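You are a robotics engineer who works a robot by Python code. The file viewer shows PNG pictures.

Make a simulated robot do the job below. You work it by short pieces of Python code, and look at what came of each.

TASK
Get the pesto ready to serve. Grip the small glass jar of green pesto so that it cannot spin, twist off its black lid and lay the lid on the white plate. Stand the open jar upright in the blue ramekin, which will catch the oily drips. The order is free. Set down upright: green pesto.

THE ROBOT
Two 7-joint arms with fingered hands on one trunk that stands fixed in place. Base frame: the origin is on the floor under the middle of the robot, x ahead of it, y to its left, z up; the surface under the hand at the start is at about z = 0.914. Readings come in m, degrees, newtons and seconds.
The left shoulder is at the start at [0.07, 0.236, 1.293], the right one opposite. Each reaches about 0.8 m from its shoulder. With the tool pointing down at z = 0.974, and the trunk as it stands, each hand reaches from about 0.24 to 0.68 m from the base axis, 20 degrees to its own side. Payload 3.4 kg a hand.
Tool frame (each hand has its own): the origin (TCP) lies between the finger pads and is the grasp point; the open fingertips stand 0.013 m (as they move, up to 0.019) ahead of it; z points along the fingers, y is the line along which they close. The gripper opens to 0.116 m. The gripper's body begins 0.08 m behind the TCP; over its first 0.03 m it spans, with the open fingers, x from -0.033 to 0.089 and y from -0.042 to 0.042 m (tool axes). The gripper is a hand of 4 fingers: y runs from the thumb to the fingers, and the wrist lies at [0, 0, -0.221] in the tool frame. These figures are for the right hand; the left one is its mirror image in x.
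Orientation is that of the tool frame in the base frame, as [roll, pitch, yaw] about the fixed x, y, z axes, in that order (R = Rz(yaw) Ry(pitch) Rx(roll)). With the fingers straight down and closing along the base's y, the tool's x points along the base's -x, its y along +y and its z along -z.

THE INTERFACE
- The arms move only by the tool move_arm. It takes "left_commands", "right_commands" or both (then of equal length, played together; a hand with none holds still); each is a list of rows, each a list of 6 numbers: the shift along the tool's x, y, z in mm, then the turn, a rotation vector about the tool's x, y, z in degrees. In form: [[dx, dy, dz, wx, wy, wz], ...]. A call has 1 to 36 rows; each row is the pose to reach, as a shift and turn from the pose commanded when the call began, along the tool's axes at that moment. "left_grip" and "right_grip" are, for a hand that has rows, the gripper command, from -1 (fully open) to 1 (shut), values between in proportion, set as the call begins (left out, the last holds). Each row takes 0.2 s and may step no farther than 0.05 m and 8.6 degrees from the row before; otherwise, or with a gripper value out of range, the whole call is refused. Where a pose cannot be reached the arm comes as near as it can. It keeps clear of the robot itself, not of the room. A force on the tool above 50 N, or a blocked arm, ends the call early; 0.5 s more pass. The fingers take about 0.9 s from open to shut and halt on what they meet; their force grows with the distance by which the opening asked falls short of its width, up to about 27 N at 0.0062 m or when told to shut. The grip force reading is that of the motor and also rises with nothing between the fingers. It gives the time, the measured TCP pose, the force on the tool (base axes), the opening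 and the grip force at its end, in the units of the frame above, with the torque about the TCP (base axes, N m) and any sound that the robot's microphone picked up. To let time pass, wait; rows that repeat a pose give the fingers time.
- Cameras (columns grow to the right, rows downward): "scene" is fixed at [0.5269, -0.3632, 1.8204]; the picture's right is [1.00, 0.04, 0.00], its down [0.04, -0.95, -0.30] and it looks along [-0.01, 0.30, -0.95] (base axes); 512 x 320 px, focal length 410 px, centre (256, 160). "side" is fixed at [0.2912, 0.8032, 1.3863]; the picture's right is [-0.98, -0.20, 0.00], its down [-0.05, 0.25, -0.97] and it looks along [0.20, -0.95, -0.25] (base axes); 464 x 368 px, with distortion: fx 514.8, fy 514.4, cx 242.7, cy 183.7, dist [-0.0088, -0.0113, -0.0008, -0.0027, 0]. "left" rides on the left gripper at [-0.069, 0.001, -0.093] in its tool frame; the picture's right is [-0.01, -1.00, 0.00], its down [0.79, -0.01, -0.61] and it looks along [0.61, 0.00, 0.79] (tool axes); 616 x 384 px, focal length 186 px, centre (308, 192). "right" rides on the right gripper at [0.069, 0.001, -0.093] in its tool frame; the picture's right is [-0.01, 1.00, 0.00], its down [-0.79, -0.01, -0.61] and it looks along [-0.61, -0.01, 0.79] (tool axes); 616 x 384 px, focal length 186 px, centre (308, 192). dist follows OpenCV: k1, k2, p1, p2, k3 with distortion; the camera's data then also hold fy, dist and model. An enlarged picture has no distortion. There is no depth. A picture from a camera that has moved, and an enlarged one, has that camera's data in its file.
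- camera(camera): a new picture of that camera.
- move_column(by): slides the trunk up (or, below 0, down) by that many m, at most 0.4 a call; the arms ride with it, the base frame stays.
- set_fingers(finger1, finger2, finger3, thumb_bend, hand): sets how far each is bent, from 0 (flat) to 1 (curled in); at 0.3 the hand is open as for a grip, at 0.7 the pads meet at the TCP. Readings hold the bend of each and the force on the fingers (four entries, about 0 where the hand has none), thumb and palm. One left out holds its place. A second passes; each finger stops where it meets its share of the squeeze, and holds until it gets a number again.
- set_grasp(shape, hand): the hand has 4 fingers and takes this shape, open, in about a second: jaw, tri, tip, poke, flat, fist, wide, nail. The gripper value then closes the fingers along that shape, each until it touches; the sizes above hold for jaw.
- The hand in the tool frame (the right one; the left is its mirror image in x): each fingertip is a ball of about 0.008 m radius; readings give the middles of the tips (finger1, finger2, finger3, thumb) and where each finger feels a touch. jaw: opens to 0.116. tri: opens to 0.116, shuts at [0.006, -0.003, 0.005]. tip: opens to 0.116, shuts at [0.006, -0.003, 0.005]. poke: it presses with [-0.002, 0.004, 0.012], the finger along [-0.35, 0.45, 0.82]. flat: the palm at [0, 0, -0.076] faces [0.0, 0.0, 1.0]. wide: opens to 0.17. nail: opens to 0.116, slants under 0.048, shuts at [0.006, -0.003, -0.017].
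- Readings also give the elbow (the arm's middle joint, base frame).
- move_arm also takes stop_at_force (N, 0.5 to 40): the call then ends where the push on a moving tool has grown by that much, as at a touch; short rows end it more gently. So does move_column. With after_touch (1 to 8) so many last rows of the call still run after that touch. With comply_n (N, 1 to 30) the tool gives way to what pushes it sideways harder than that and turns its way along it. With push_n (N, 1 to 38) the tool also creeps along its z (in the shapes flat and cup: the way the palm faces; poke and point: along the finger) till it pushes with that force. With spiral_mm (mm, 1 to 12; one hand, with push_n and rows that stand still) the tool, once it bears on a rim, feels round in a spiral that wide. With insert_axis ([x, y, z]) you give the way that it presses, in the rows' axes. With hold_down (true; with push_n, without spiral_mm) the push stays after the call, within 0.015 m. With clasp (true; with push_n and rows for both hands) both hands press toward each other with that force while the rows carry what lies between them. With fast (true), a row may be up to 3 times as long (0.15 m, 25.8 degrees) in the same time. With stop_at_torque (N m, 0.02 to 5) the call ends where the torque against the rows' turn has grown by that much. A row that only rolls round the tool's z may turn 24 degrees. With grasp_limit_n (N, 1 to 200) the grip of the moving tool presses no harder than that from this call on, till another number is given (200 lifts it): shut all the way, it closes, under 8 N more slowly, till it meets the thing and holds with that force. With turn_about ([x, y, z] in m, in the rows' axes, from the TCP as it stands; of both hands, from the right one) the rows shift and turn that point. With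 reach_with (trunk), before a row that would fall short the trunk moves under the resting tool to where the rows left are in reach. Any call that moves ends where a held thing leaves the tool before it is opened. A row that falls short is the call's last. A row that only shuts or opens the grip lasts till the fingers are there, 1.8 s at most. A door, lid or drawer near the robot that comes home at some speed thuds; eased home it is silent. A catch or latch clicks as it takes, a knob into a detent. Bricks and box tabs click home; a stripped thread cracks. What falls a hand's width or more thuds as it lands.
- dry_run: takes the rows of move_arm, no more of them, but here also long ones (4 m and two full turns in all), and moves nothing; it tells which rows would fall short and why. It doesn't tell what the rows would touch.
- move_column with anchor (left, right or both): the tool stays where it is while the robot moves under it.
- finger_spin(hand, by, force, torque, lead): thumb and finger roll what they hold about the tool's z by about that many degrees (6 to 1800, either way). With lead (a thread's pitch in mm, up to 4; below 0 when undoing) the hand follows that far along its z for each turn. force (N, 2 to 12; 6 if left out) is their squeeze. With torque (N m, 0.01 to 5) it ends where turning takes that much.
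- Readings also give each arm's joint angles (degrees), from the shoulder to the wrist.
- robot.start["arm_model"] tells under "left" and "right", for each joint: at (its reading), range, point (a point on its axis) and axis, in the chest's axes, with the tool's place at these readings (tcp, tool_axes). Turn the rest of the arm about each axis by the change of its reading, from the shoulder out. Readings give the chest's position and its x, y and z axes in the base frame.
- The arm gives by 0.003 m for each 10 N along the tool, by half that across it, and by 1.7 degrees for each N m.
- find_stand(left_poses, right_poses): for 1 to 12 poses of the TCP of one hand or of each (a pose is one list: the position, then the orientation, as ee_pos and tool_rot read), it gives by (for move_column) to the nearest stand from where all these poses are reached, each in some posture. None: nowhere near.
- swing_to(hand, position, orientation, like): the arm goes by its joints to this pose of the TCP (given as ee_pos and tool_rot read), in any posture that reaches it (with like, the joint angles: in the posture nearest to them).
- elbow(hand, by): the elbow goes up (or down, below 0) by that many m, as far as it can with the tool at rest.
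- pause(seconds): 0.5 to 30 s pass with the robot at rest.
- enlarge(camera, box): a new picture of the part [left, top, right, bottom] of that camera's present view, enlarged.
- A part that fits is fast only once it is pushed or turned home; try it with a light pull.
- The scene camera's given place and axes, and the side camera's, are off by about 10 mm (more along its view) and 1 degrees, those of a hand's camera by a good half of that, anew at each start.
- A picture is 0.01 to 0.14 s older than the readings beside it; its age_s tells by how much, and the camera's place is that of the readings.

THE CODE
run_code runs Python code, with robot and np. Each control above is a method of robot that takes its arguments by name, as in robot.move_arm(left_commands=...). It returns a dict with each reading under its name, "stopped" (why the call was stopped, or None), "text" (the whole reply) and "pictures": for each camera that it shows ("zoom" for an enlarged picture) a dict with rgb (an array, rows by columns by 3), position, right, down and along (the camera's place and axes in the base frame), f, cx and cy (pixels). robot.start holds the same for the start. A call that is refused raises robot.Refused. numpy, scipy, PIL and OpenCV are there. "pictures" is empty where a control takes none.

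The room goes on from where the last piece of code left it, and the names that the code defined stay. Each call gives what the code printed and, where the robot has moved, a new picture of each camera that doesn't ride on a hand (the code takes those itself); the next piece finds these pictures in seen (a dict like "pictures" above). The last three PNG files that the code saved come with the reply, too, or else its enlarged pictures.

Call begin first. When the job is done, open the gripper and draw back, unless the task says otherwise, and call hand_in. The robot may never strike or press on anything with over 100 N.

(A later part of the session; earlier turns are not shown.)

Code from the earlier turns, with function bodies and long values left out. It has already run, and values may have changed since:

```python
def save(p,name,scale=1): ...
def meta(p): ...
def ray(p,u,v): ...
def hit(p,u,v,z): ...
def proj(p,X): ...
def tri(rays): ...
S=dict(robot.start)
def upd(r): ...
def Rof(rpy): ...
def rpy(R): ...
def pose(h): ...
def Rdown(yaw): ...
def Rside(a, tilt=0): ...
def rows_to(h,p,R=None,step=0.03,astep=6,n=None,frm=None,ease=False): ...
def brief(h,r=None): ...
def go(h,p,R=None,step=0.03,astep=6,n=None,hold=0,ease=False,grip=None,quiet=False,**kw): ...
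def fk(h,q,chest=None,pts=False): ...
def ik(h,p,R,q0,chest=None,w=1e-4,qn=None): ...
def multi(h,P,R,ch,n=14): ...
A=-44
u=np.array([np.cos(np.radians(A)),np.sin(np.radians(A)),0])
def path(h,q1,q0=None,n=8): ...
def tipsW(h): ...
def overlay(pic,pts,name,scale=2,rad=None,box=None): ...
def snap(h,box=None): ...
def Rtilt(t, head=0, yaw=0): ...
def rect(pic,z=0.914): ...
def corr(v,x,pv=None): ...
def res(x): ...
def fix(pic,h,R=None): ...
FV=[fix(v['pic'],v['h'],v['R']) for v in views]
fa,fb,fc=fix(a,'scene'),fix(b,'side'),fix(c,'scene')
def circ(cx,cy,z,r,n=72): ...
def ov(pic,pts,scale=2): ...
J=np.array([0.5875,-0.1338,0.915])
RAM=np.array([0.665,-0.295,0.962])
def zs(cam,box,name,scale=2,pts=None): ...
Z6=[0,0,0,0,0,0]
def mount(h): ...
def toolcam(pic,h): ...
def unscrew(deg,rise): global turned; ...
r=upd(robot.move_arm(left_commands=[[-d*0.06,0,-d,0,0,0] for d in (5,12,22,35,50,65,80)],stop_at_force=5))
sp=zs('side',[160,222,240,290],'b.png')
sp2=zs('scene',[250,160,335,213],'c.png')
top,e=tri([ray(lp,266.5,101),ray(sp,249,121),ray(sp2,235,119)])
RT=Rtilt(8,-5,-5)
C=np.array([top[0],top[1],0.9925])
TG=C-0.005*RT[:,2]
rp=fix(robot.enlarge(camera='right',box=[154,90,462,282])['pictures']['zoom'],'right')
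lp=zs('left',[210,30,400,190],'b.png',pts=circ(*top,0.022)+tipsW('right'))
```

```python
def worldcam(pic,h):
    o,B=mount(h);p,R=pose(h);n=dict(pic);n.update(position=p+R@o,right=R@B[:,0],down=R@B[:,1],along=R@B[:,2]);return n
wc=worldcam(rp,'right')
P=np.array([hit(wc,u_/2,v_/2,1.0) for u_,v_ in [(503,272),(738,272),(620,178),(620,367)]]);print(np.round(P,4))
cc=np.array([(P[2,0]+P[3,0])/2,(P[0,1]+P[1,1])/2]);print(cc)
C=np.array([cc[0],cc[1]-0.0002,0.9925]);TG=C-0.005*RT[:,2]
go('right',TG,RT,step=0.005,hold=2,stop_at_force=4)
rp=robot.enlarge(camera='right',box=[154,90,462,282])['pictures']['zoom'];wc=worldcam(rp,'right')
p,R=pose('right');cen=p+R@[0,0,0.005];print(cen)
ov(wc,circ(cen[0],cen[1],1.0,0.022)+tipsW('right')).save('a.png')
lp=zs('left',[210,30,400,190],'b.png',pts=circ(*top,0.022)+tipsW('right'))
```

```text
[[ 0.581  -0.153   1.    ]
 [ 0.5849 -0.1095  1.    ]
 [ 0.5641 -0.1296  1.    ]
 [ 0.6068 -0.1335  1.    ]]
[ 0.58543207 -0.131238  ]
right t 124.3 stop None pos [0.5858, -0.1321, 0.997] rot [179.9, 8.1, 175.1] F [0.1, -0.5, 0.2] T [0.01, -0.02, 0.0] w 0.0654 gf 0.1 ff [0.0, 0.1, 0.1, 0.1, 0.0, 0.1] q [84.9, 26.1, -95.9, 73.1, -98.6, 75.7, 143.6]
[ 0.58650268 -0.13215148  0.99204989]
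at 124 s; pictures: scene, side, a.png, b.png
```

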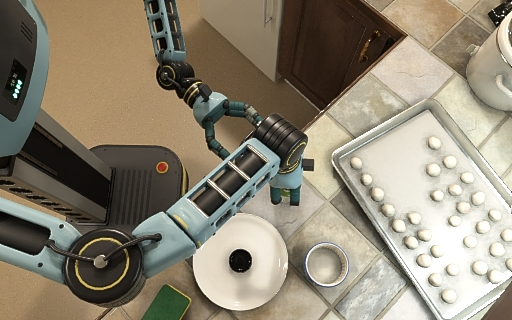

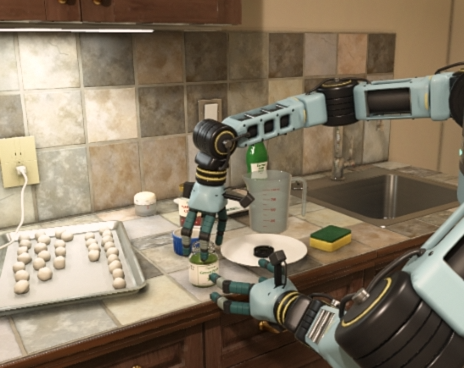

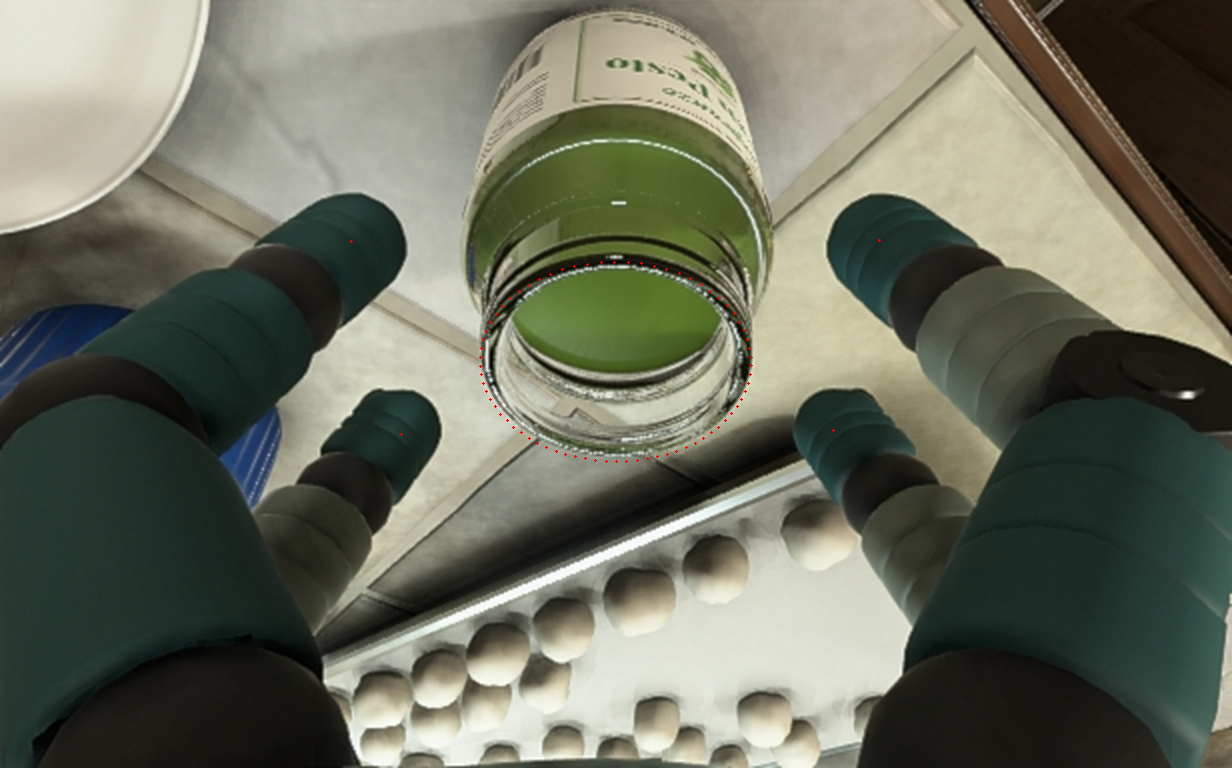

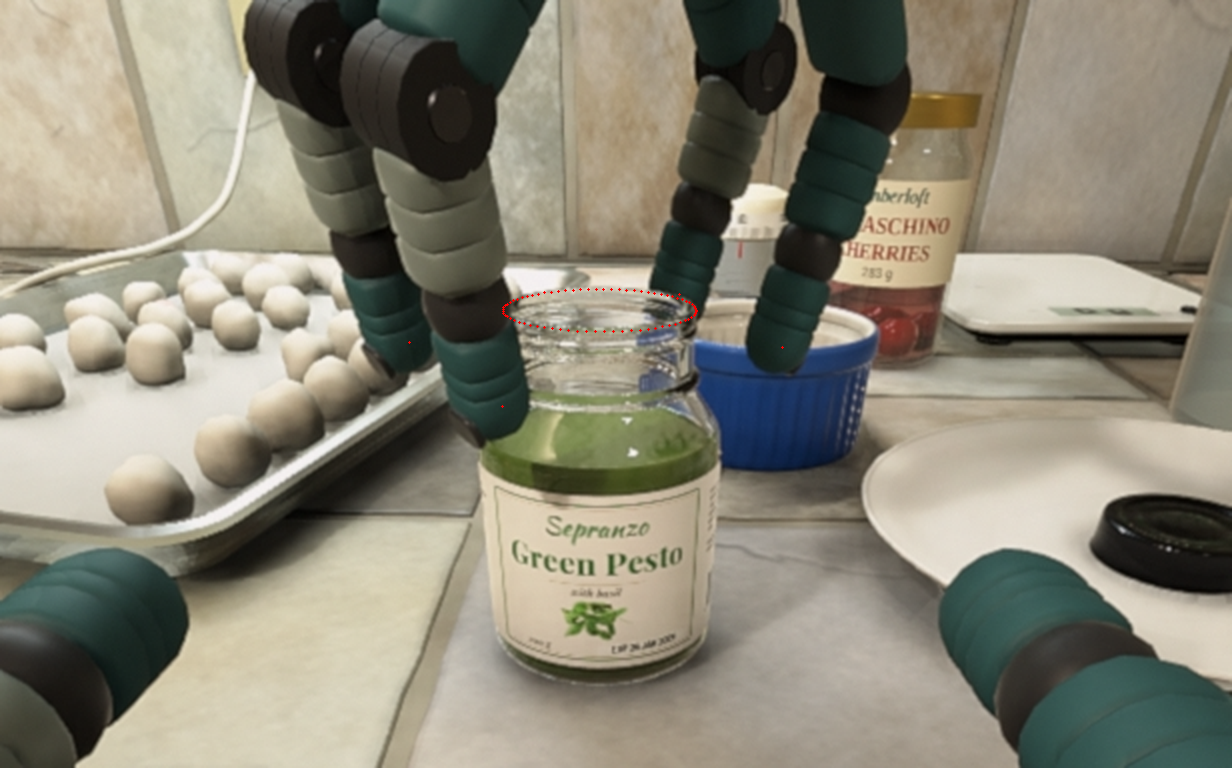

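```python
r=upd(robot.move_arm(right_commands=[Z6]*6,right_grip=1,grasp_limit_n=4));brief('right',r);print(r.get('right_touch'),r.get('right_mean force'))
r=upd(robot.move_arm(right_commands=[Z6]*5,right_grip=1,grasp_limit_n=14));brief('right',r);print(r.get('right_touch'),r.get('right_mean force'))
p,R=pose('right');print(np.round([p+R@np.array(t) for t in r['right_touch']],4))
lp=zs('left',[210,30,400,190],'a.png')
if min(r['right_finger forces'][i] for i in (0,1,2,4))>5:
    go('right',p+[0,0,0.012],step=0.002,hold=3);print(S.get('right_touch'),S.get('right_mean force'))
    lp=zs('left',[210,30,400,190],'b.png')
    sp=zs('side',[160,212,240,290],'c.png')
```

```text
right t 127.5 stop None pos [0.5856, -0.1323, 0.9968] rot [179.9, 8.1, 175.1] F [-0.5, -0.2, 1.1] T [-0.04, 0.05, -0.03] w 0.0261 gf 3.4 ff [2.7, 3.6, 2.7, 0.0, 4.7, 0.0] q [84.8, 26.1, -95.9, 73.0, -98.6, 75.7, 143.5]
[[0.0149, 0.0161, 0.0046], [-0.015, 0.0183, 0.0043], [-0.0146, -0.0159, 0.0042], [0.0147, -0.0175, 0.005]] [-0.09, 0.04, 0.36]
right t 128.6 stop None pos [0.5857, -0.1325, 0.9978] rot [179.8, 8.0, 175.1] F [1.0, 0.6, 0.1] T [-0.01, 0.08, -0.04] w 0.0267 gf 9.7 ff [10.8, 9.9, 10.1, 0.1, 9.5, 0.0] q [84.8, 26.1, -95.9, 73.0, -98.5, 75.7, 143.5]
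[[0.0162, 0.0159, 0.0049], [-0.0146, 0.0172, 0.0049], [-0.0152, -0.0149, 0.0044], [0.0152, -0.0169, 0.0051]] [-0.43, 0.2, 0.26]
[[ 0.5717 -0.1153  0.9907]
 [ 0.6022 -0.1166  0.995 ]
 [ 0.6    -0.1487  0.9955]
 [ 0.57   -0.1481  0.9906]]
right t 130.7 stop None pos [0.5851, -0.1302, 1.008] rot [179.9, 8.1, 175.1] F [-0.1, 1.1, -1.8] T [0.0, 0.01, 0.0] w 0.0264 gf 14.3 ff [13.7, 12.2, 13.2, 0.1, 10.7, 0.0] q [85.9, 26.3, -95.4, 73.7, -98.1, 77.0, 143.8]
[[0.0153, 0.0162, 0.0051], [-0.0142, 0.0167, 0.0043], [-0.0158, -0.0154, 0.003], [0.0151, -0.0162, 0.0041]] [-0.09, 0.28, -2.41]
at 131 s; pictures: scene, side, a.png, b.png, c.png
```

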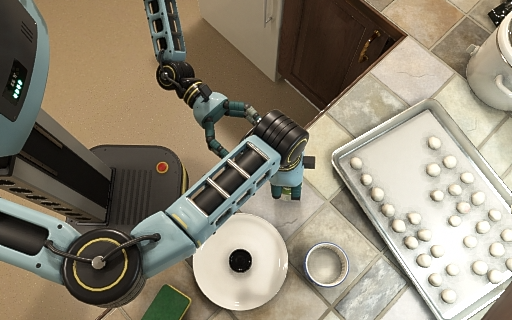

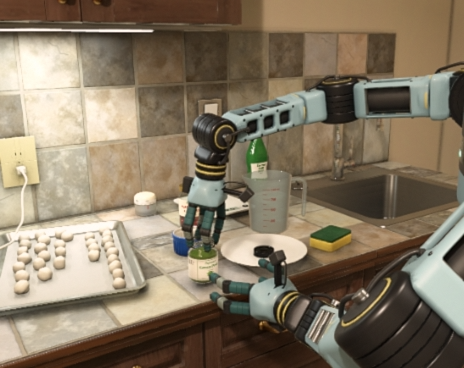

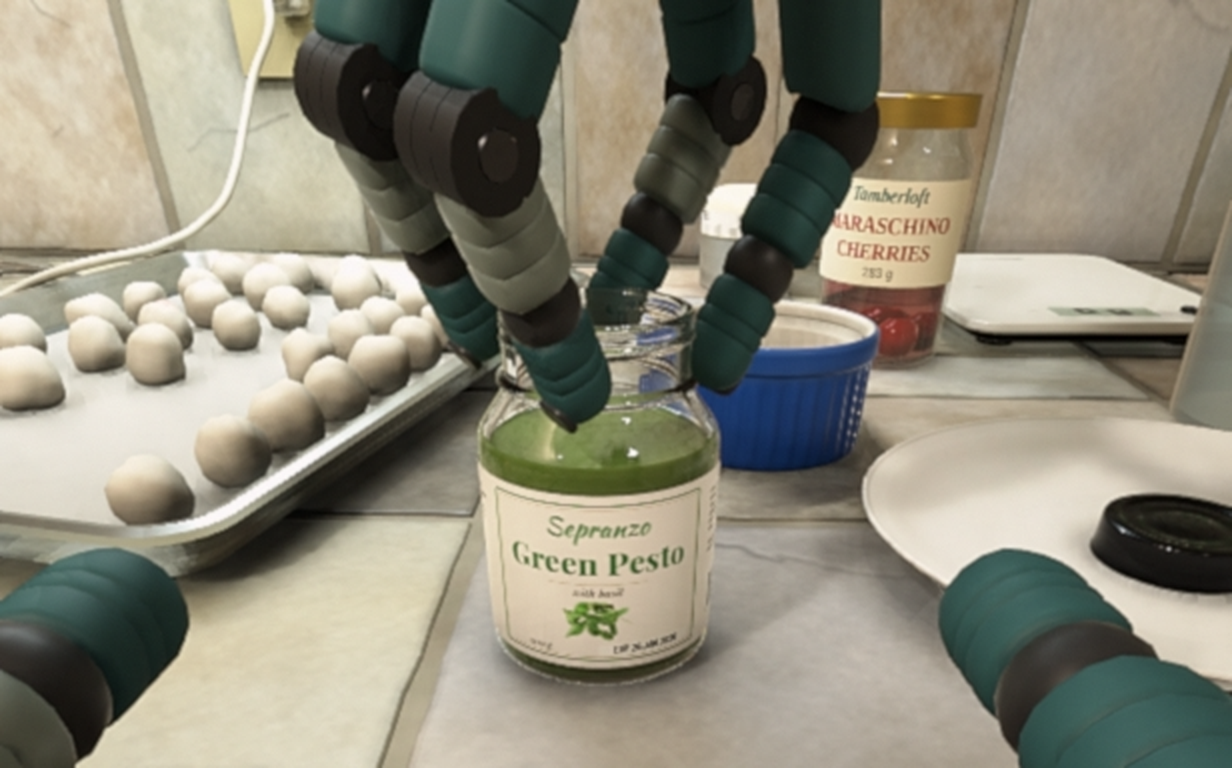

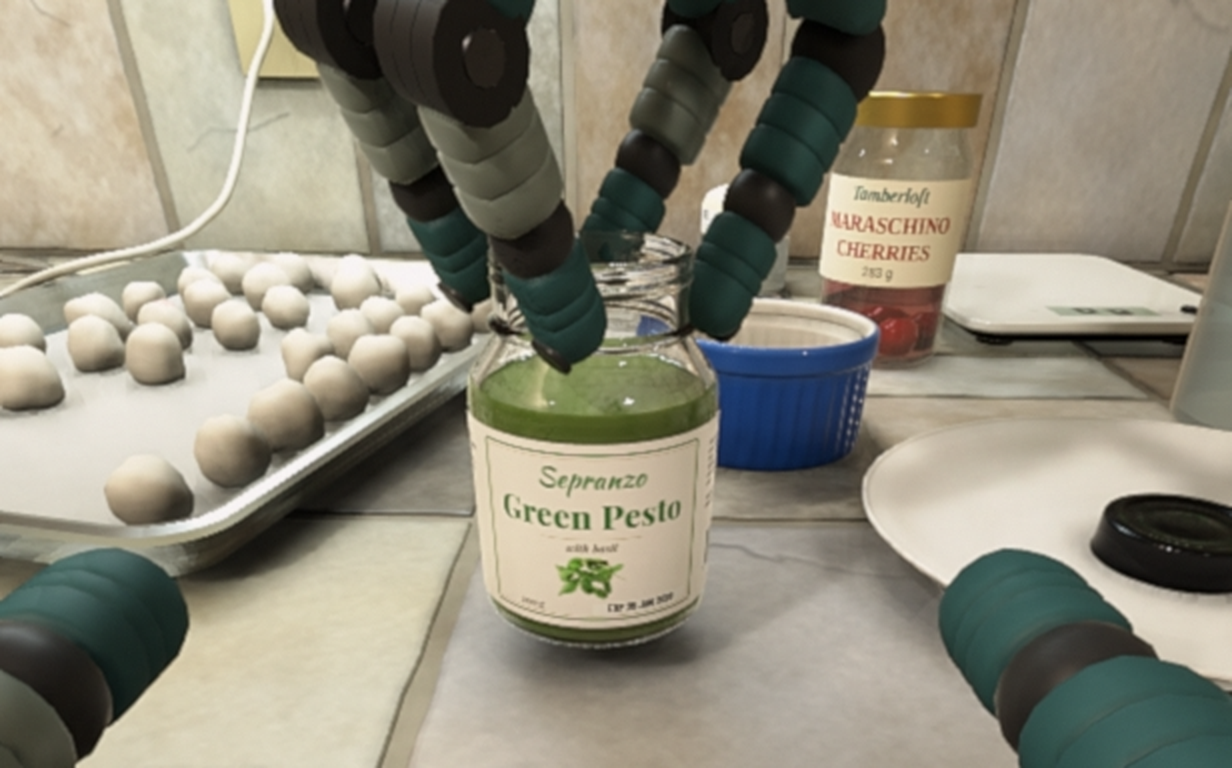

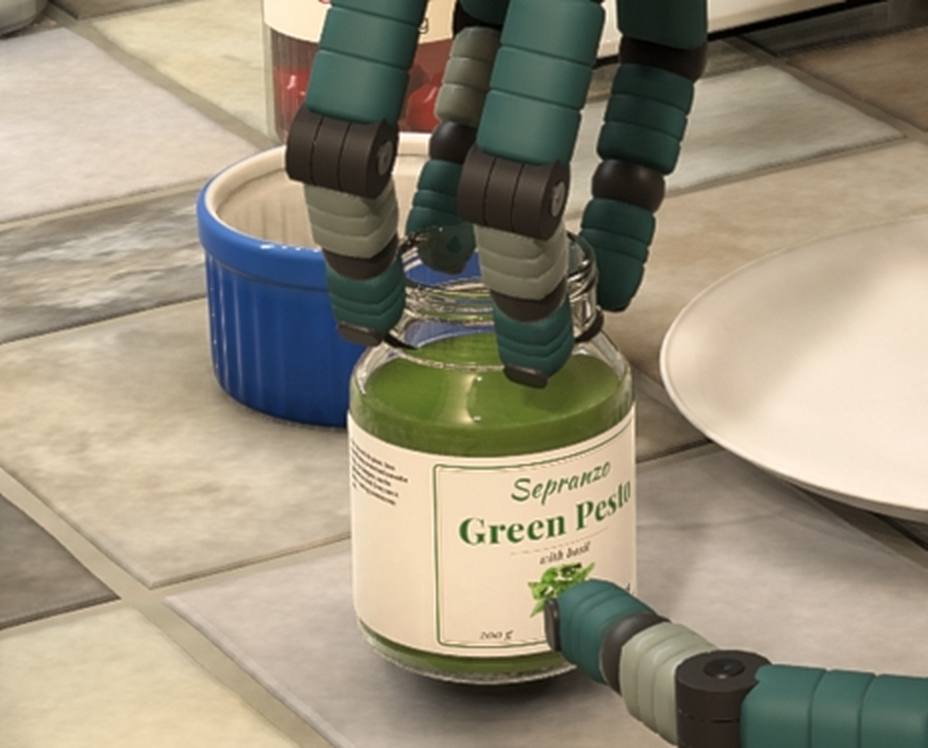

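```python
print(hit(fc,253,167,0.960))
Pr=np.array([hit(FV[8],u_/2,(v_-768)/2,0.960) for u_,v_ in [(291,935),(555,1000),(440,1087),(400,840)]]);print(np.round(Pr,4))
RAM=np.array([0.665,-0.2955,0.962])
p,R=pose('right')
go('right',[p[0],p[1],1.065],RT,n=10,ease=True)
TG2=np.array([RAM[0],RAM[1],0])-0.005*RT[:,2]*[1,1,0]
go('right',[TG2[0],TG2[1],1.06],RT,n=22,ease=True,hold=2);print(S.get('right_touch'),S.get('right_mean force'))
def check(n=''):
    p,R=pose('right');cen=p+R@[0,0,0.005];print('jar axis',np.round(cen,4))
    pts=circ(RAM[0],RAM[1],0.960,0.0445)+circ(cen[0],cen[1],cen[2]-0.0755,0.029)
    zs('left',[270,70,400,170],'a.png',pts=pts)
    zs('side',[150,190,240,270],'b.png',pts=pts)
    rp=robot.enlarge(camera='right',box=[154,20,462,262])['pictures']['zoom'];ov(worldcam(rp,'right'),pts).save('c.png')
check()
```

```text
[ 0.66505662 -0.29657462  0.96      ]
[[ 0.649  -0.3362  0.96  ]
 [ 0.6726 -0.2514  0.96  ]
 [ 0.7092 -0.2992  0.96  ]
 [ 0.6209 -0.2936  0.96  ]]
right t 133.2 stop None pos [0.5852, -0.1323, 1.0669] rot [179.8, 8.0, 175.1] F [-0.3, 0.6, -2.2] T [0.03, -0.02, -0.02] w 0.0263 gf 13.7 ff [13.9, 12.7, 13.3, 0.0, 11.0, 0.0] q [90.9, 27.2, -92.5, 75.0, -95.1, 83.1, 143.1]
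right t 139.4 stop None pos [0.6627, -0.2955, 1.0601] rot [-179.8, 7.8, 175.2] F [0.7, 0.4, -3.0] T [-0.04, -0.03, -0.03] w 0.0263 gf 13.9 ff [14.7, 15.0, 14.5, 0.0, 16.0, 0.1] q [88.9, 26.8, -90.5, 40.2, -92.7, 81.0, 108.6]
[[0.0151, 0.0156, 0.0054], [-0.0153, 0.0176, 0.0028], [-0.016, -0.0155, 0.0036], [0.015, -0.0157, 0.0042]] [-0.03, -0.14, -2.63]
jar axis [ 0.6634 -0.2956  1.0551]
at 139 s; pictures: scene, side, a.png, b.png, c.png
```

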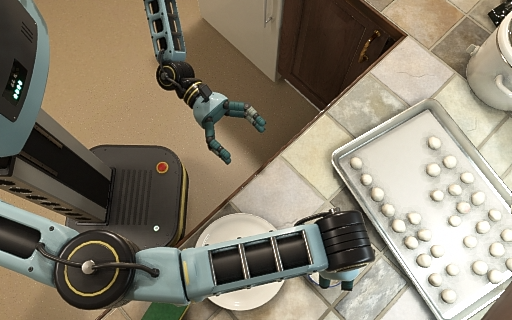

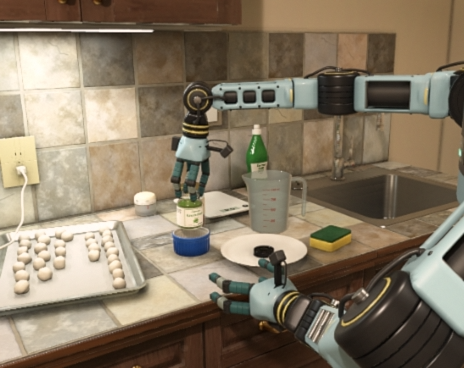

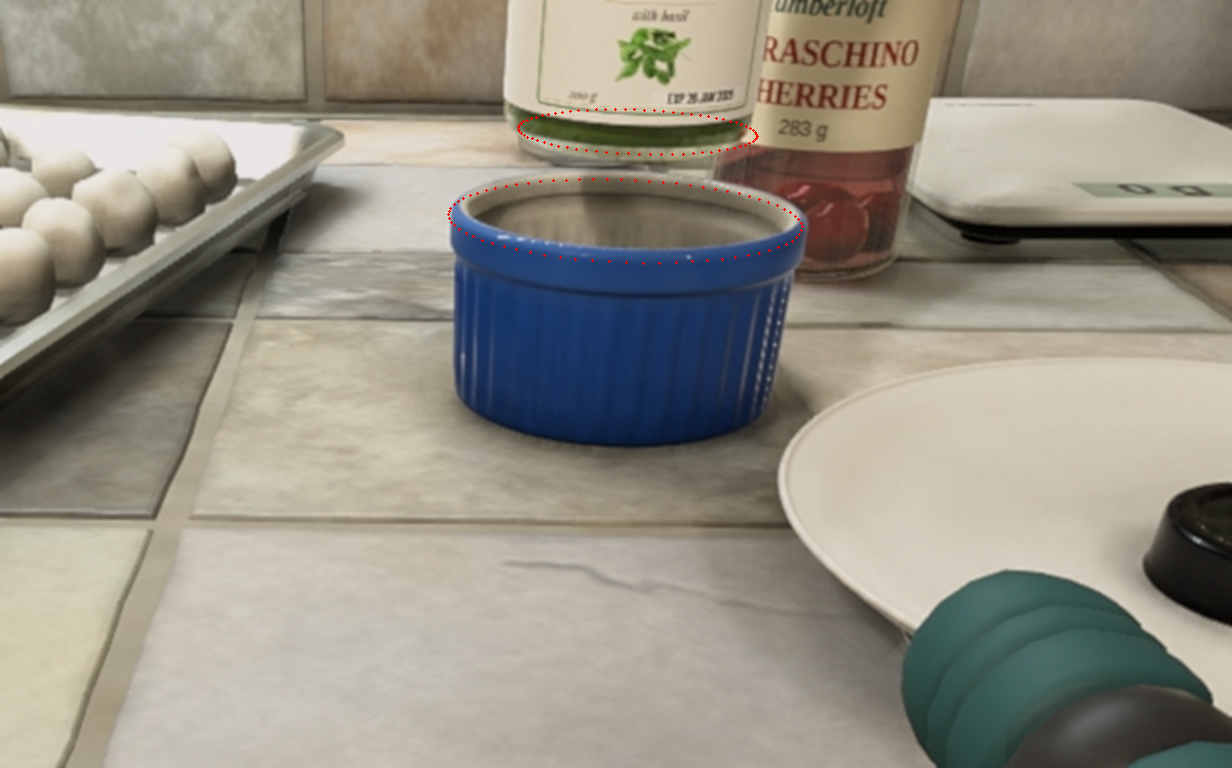

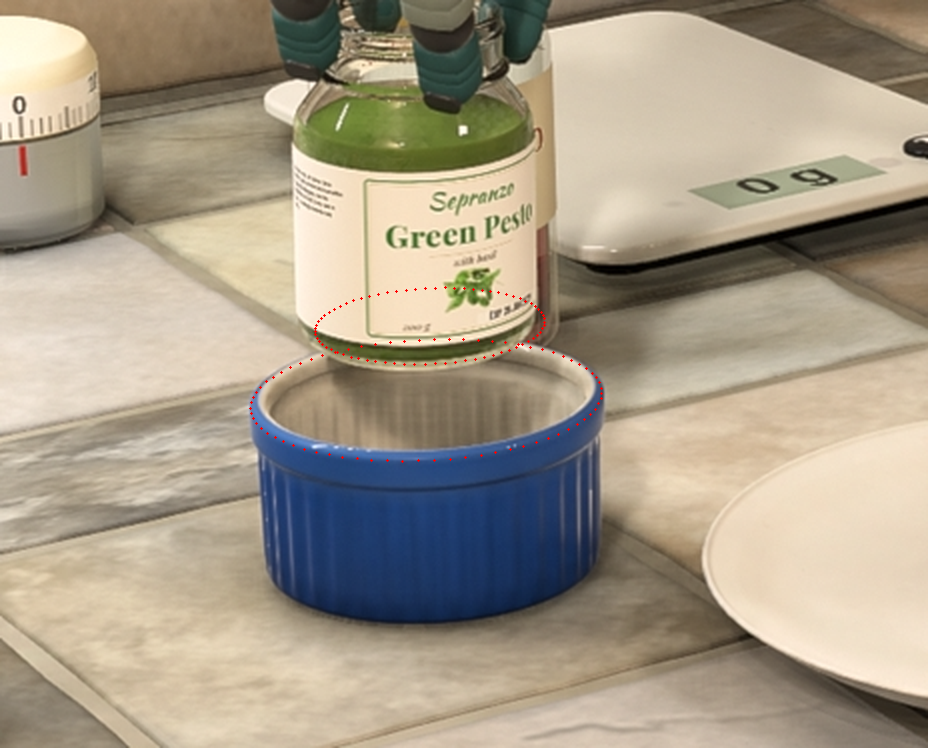

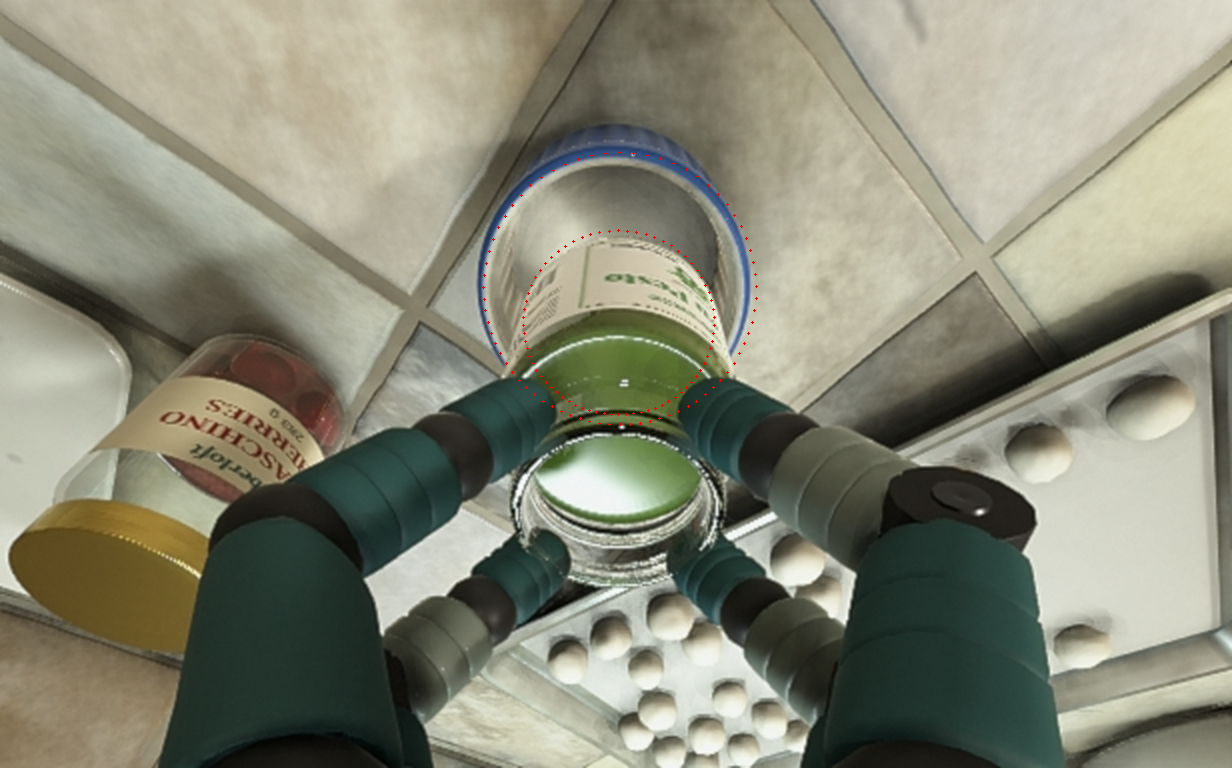

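```python
RT2=Rtilt(7,-5,-5)
r=go('right',[0.6635,-0.2962,1.014],RT2,step=0.004,hold=2,stop_at_force=2.5);print(S.get('right_touch'),S.get('right_mean force'))
def check():
    p,R=pose('right');cen=p+R@[0,0,0.005];print('jar axis',np.round(cen,4))
    pts=circ(cen[0],cen[1],cen[2]+0.0075,0.022)+circ(cen[0],cen[1],cen[2]-0.03,0.03)
    zs('left',[270,55,400,155],'a.png',pts=pts)
    zs('side',[150,190,240,270],'b.png',pts=pts)
    rp=robot.enlarge(camera='right',box=[154,20,462,262])['pictures']['zoom'];ov(worldcam(rp,'right'),[]).save('c.png')
check()
```

```text
right t 142.9 stop None pos [0.6649, -0.2957, 1.0135] rot [-180.0, 6.9, 174.8] F [-0.3, 0.2, -2.7] T [0.0, -0.01, 0.01] w 0.0263 gf 13.7 ff [14.8, 15.1, 14.5, 0.1, 16.0, 0.0] q [84.3, 22.9, -90.6, 32.8, -92.5, 77.2, 105.4]
[[0.0155, 0.016, 0.0036], [-0.0151, 0.0166, 0.0023], [-0.0156, -0.0158, 0.0046], [0.0159, -0.0159, 0.0039]] [0.13, -0.07, -2.84]
jar axis [ 0.6655 -0.2958  1.0085]
at 143 s; pictures: scene, side, a.png, b.png, c.png
```

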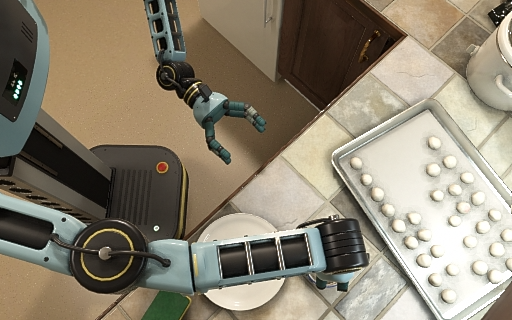

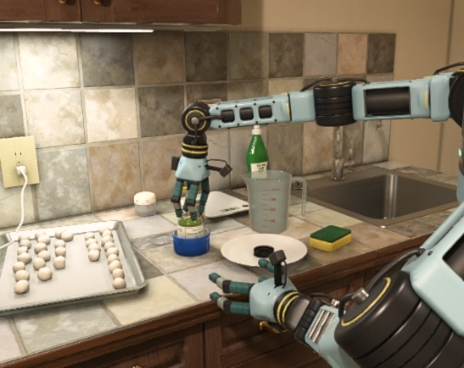

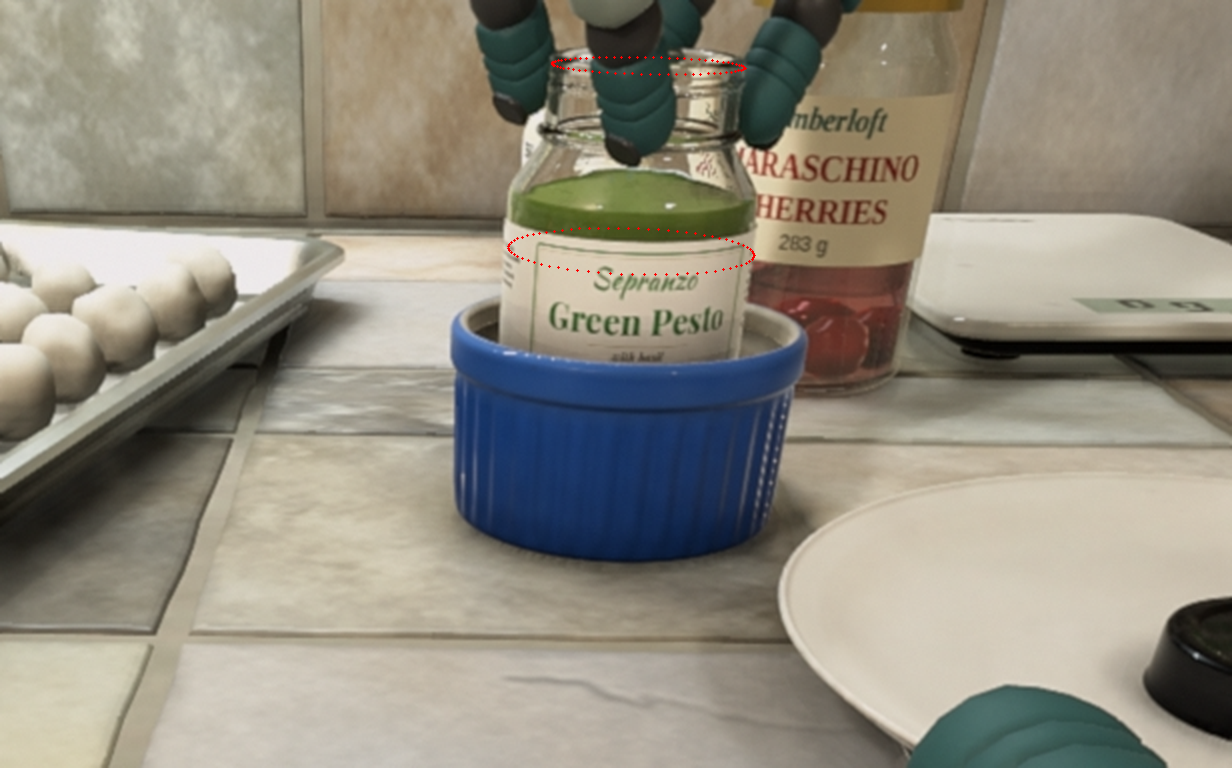

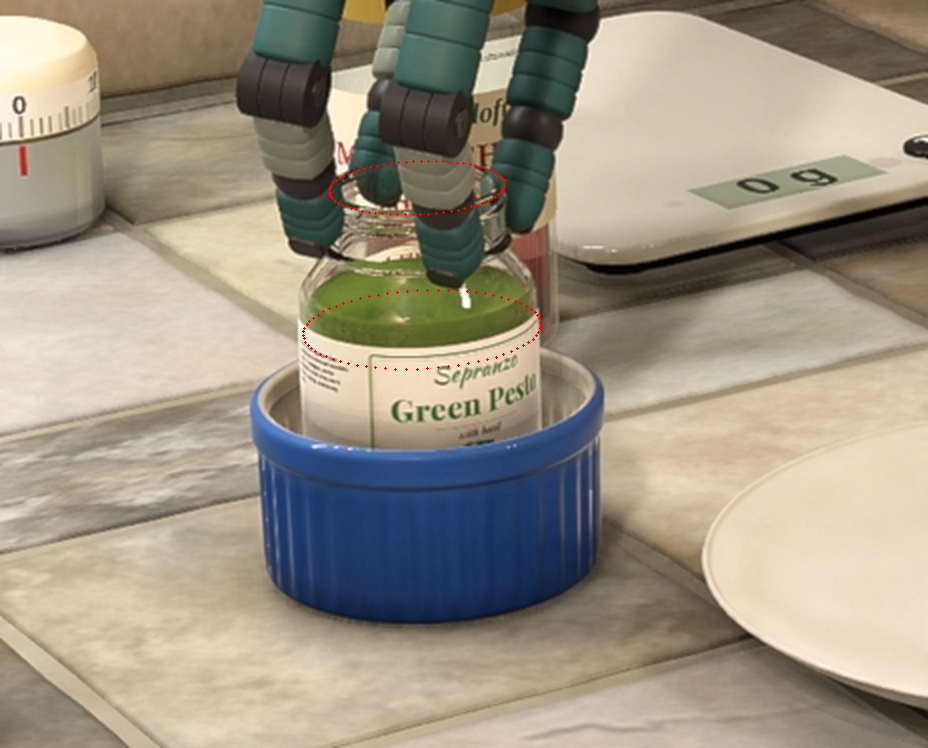

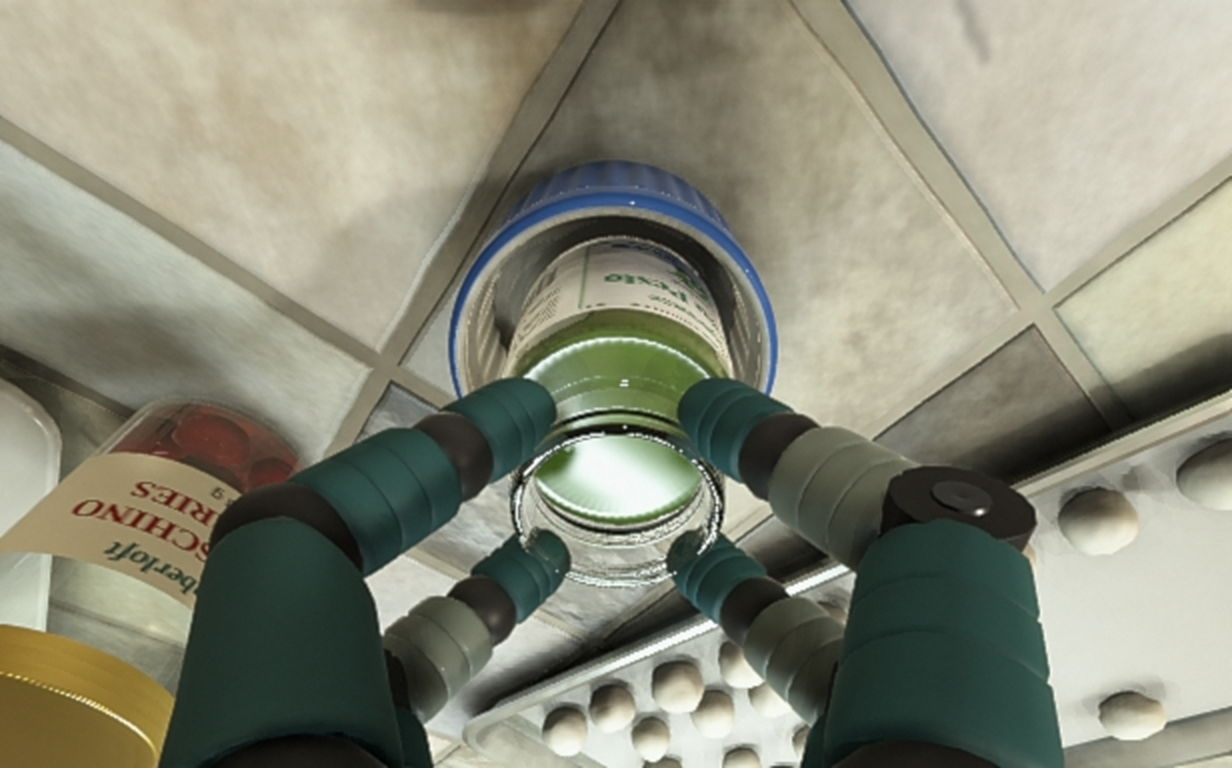

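```python
p,R=pose('right')
r=go('right',p+[-0.001,-0.0005,-0.02],step=0.001,stop_at_force=3)
r=upd(robot.pause(seconds=0.7));brief('right',r);print(r.get('right_mean force'))
```

```text
right t 146.0 stop stopped in row 13 (right hand): the force on the tool changed by as much as was asked; the commanded pose now lies on the row's line, as far along as the tool got pos [0.665, -0.2956, 1.0058] rot [-179.8, 6.7, 174.8] F [-0.5, -0.2, -1.1] T [-0.05, 0.02, 0.01] w 0.0263 gf 14.2 ff [14.6, 15.1, 14.3, 0.0, 16.2, 0.0] q [83.4, 22.2, -90.6, 31.5, -92.5, 76.4, 104.9]
right t 146.7 stop None pos [0.6649, -0.2956, 1.0059] rot [-179.9, 6.9, 174.9] F [-0.2, -0.1, -2.3] T [-0.04, 0.02, 0.01] w 0.0263 gf 13.7 ff [14.5, 15.2, 14.2, 0.0, 16.2, 0.1] q [83.4, 22.2, -90.6, 31.6, -92.5, 76.4, 105.0]
[0.02, -0.28, -1.62]
at 147 s; pictures: scene, side
```

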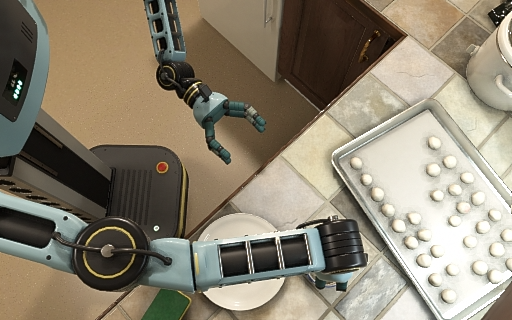

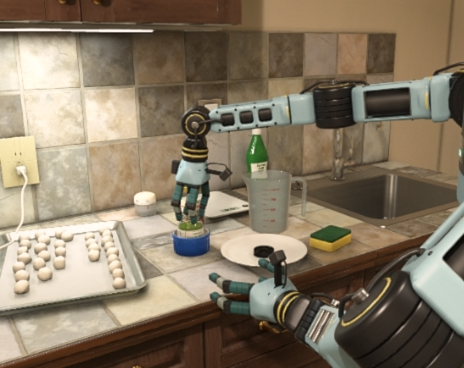

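```python
for k in range(3):
    r=upd(robot.move_arm(right_commands=[[0,0,0.6,0,0,0]]*4));print(r['right_ee_pos'],r.get('right_mean force'))
    if r['right_mean force'][2]>-0.5:break
if r['right_mean force'][2]>-0.8:
    r=upd(robot.move_arm(right_commands=[Z6]*4,right_grip=1,grasp_limit_n=3));brief('right',r)
    r=upd(robot.move_arm(right_commands=[Z6]*5,right_grip=-0.1));brief('right',r)
    p,R=pose('right')
    go('right',p+[0,0,0.04],step=0.005,stop_at_force=4)
    go('right',p+[-0.02,0,0.10],step=0.015)
    zs('left',[270,55,400,155],'a.png')
    zs('side',[150,190,240,270],'b.png')
    rp=robot.enlarge(camera='right',box=[154,20,462,262])['pictures']['zoom'];ov(worldcam(rp,'right'),[]).save('c.png')
```

```text
[0.6646, -0.2959, 1.0058] [0.05, 0.15, -0.47]
right t 149.0 stop None pos [0.6645, -0.2959, 1.0061] rot [-179.8, 6.9, 174.8] F [0.8, -1.1, 1.5] T [0.02, 0.01, 0.02] w 0.0263 gf 2.9 ff [4.7, 5.1, 4.5, 0.0, 5.1, 0.0] q [83.4, 22.4, -90.6, 31.7, -92.5, 76.4, 104.9]
right t 151.0 stop None pos [0.6658, -0.2948, 1.0042] rot [-179.8, 6.9, 174.8] F [0.4, 0.5, -0.7] T [-0.01, 0.0, 0.01] w 0.0644 gf 0.0 ff [0.1, 0.0, 0.1, 0.0, 0.1, 0.1] q [83.3, 22.0, -90.6, 31.2, -92.5, 76.2, 104.8]
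right t 153.3 stop None pos [0.6637, -0.2954, 1.0432] rot [-179.8, 6.9, 174.8] F [-0.8, 0.1, 0.2] T [0.01, -0.03, 0.04] w 0.0644 gf 0.0 ff [0.0, 0.0, 0.1, 0.0, 0.0, 0.1] q [87.2, 24.3, -90.3, 35.4, -92.4, 80.3, 106.5]
right t 155.0 stop None pos [0.6448, -0.2959, 1.1058] rot [-179.8, 6.9, 174.8] F [-0.4, 0.1, 0.0] T [0.02, 0.04, 0.0] w 0.0644 gf 0.2 ff [0.1, 0.0, 0.0, 0.0, 0.0, 0.1] q [93.2, 31.9, -89.4, 49.4, -92.3, 87.0, 112.7]
at 155 s; pictures: scene, side, a.png, b.png, c.png
```

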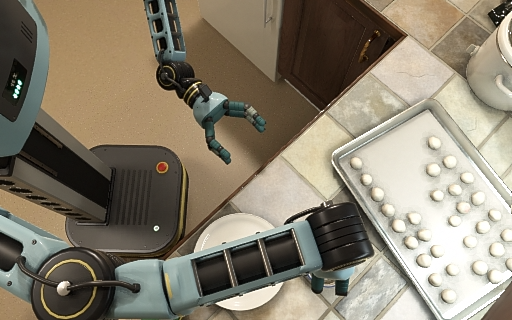

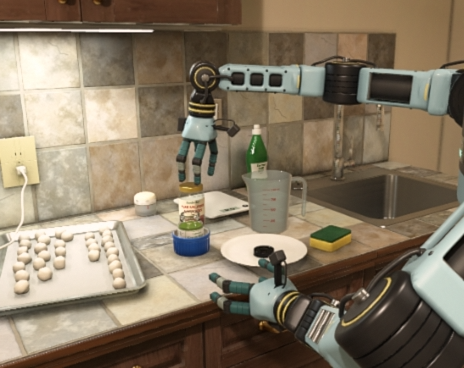

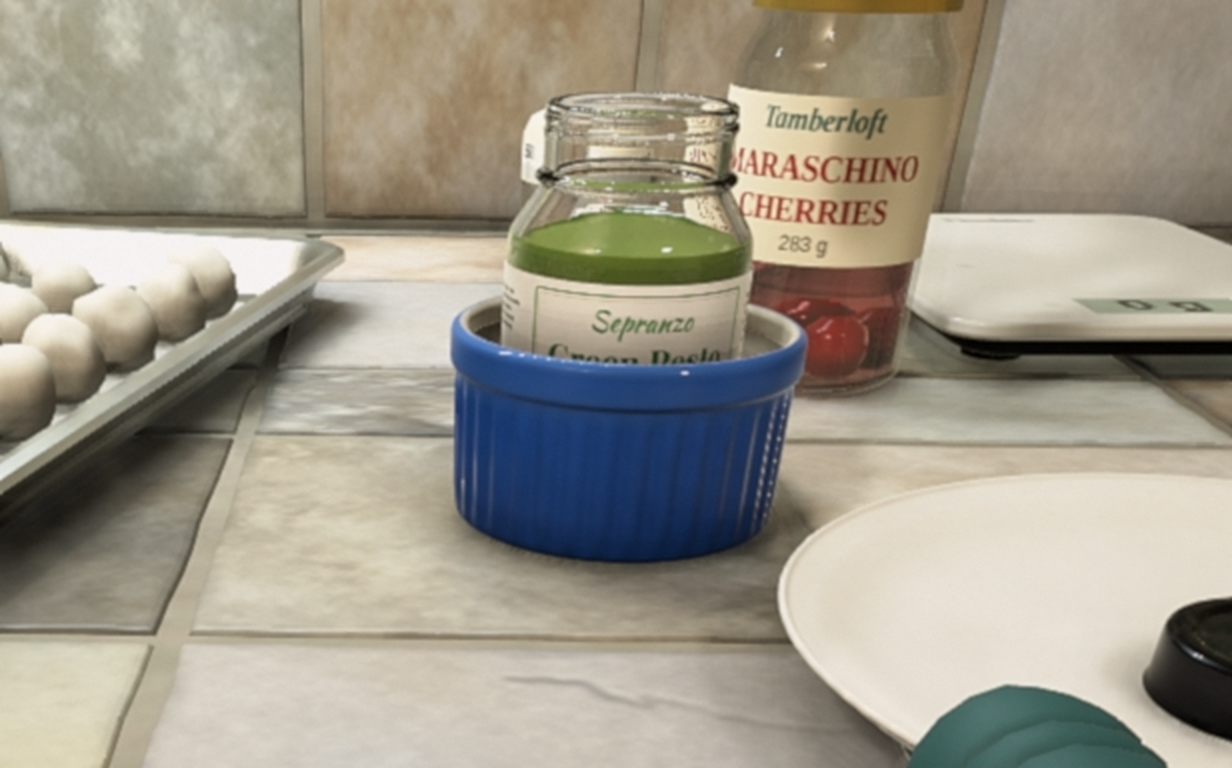

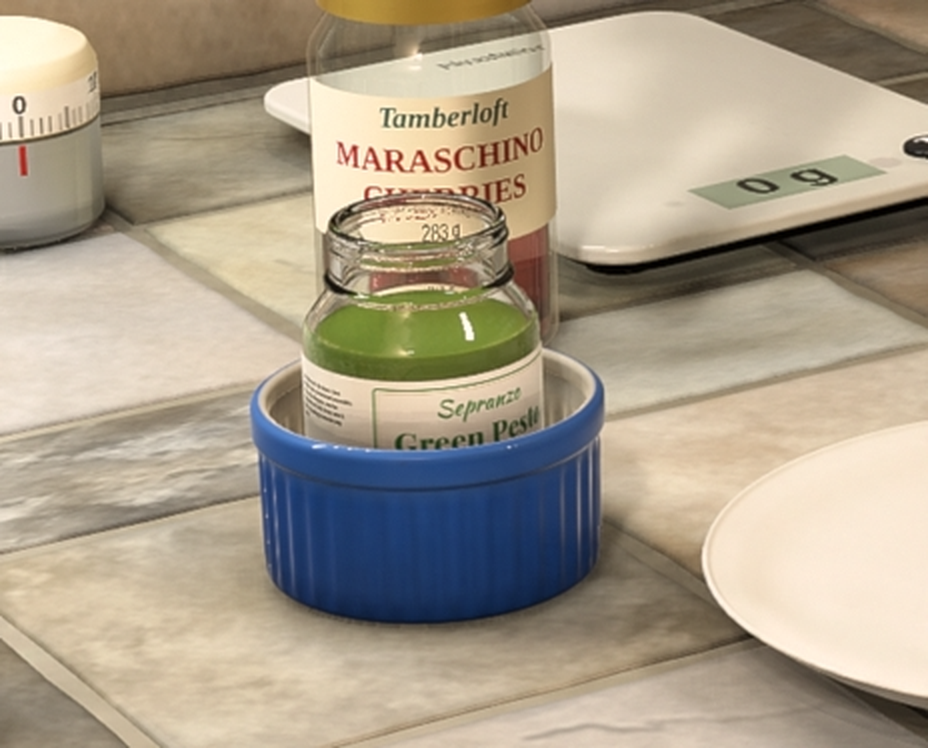

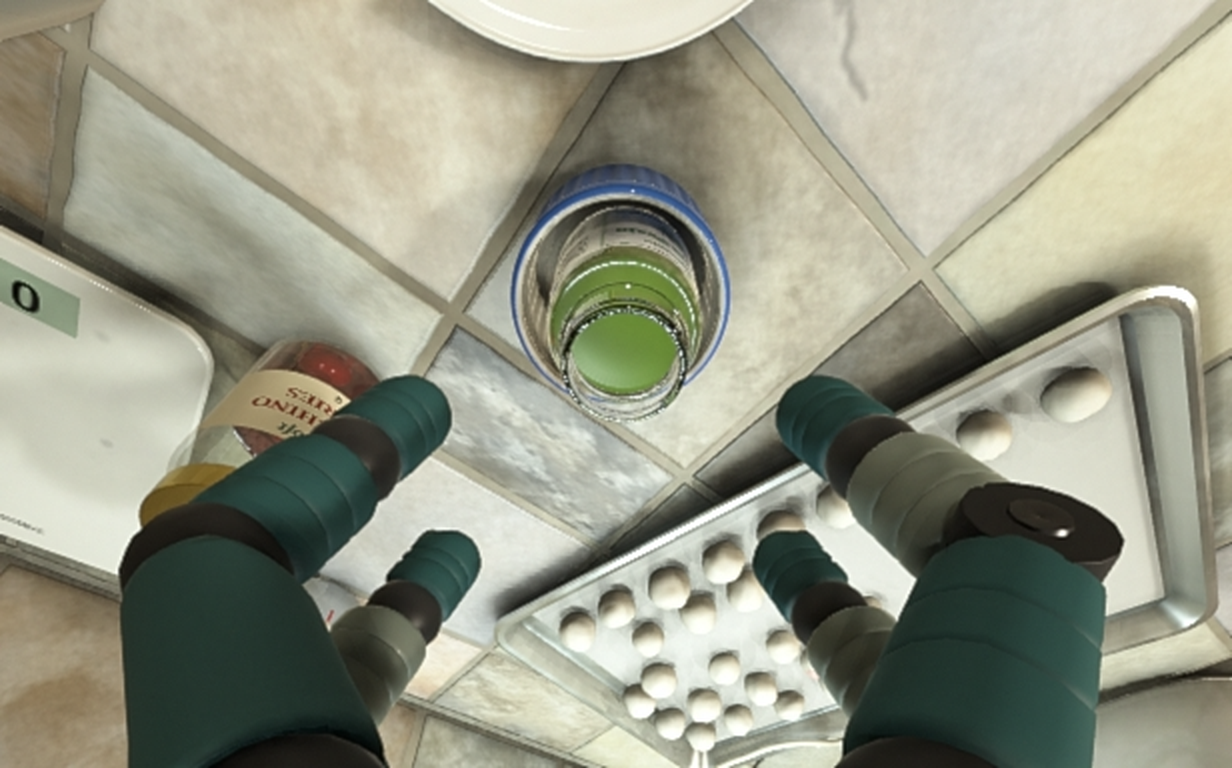

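```python
go('right',[0.45,-0.28,1.19],Rdown(0),step=0.02,grip=-1,grasp_limit_n=200)
go('left',J-u*0.18+[0,0,0.09],Rside(A,4),step=0.015,grip=-1,grasp_limit_n=200)
r=upd(robot.pause(seconds=2))
zs('scene',[180,170,380,320],'a.png')
zs('side',[150,160,360,300],'b.png')
lp=robot.camera(camera='left')['pictures']['left'];save(lp,'c.png',2)
```

```text
right t 158.1 stop None pos [0.4498, -0.2782, 1.1892] rot [179.9, 0.5, 179.6] F [0.4, -0.4, 0.3] T [0.03, -0.01, -0.03] w 0.1156 gf 0.1 ff [0.0, 0.0, 0.0, 0.0, 0.0, 0.1] q [100.9, 62.1, -82.3, 105.6, -80.6, 104.7, 135.4]
left t 160.0 stop None pos [0.4574, -0.008, 1.0057] rot [178.3, 86.0, 134.8] F [0.3, -0.4, -0.2] T [-0.02, -0.01, -0.01] w 0.1158 gf 0.0 ff [0.0, 0.0, 0.0, 0.0, 0.0, 0.0] q [49.2, 45.4, -100.7, 113.4, -66.6, -39.2, -150.3]
at 162 s; pictures: scene, side, a.png, b.png, c.png
```

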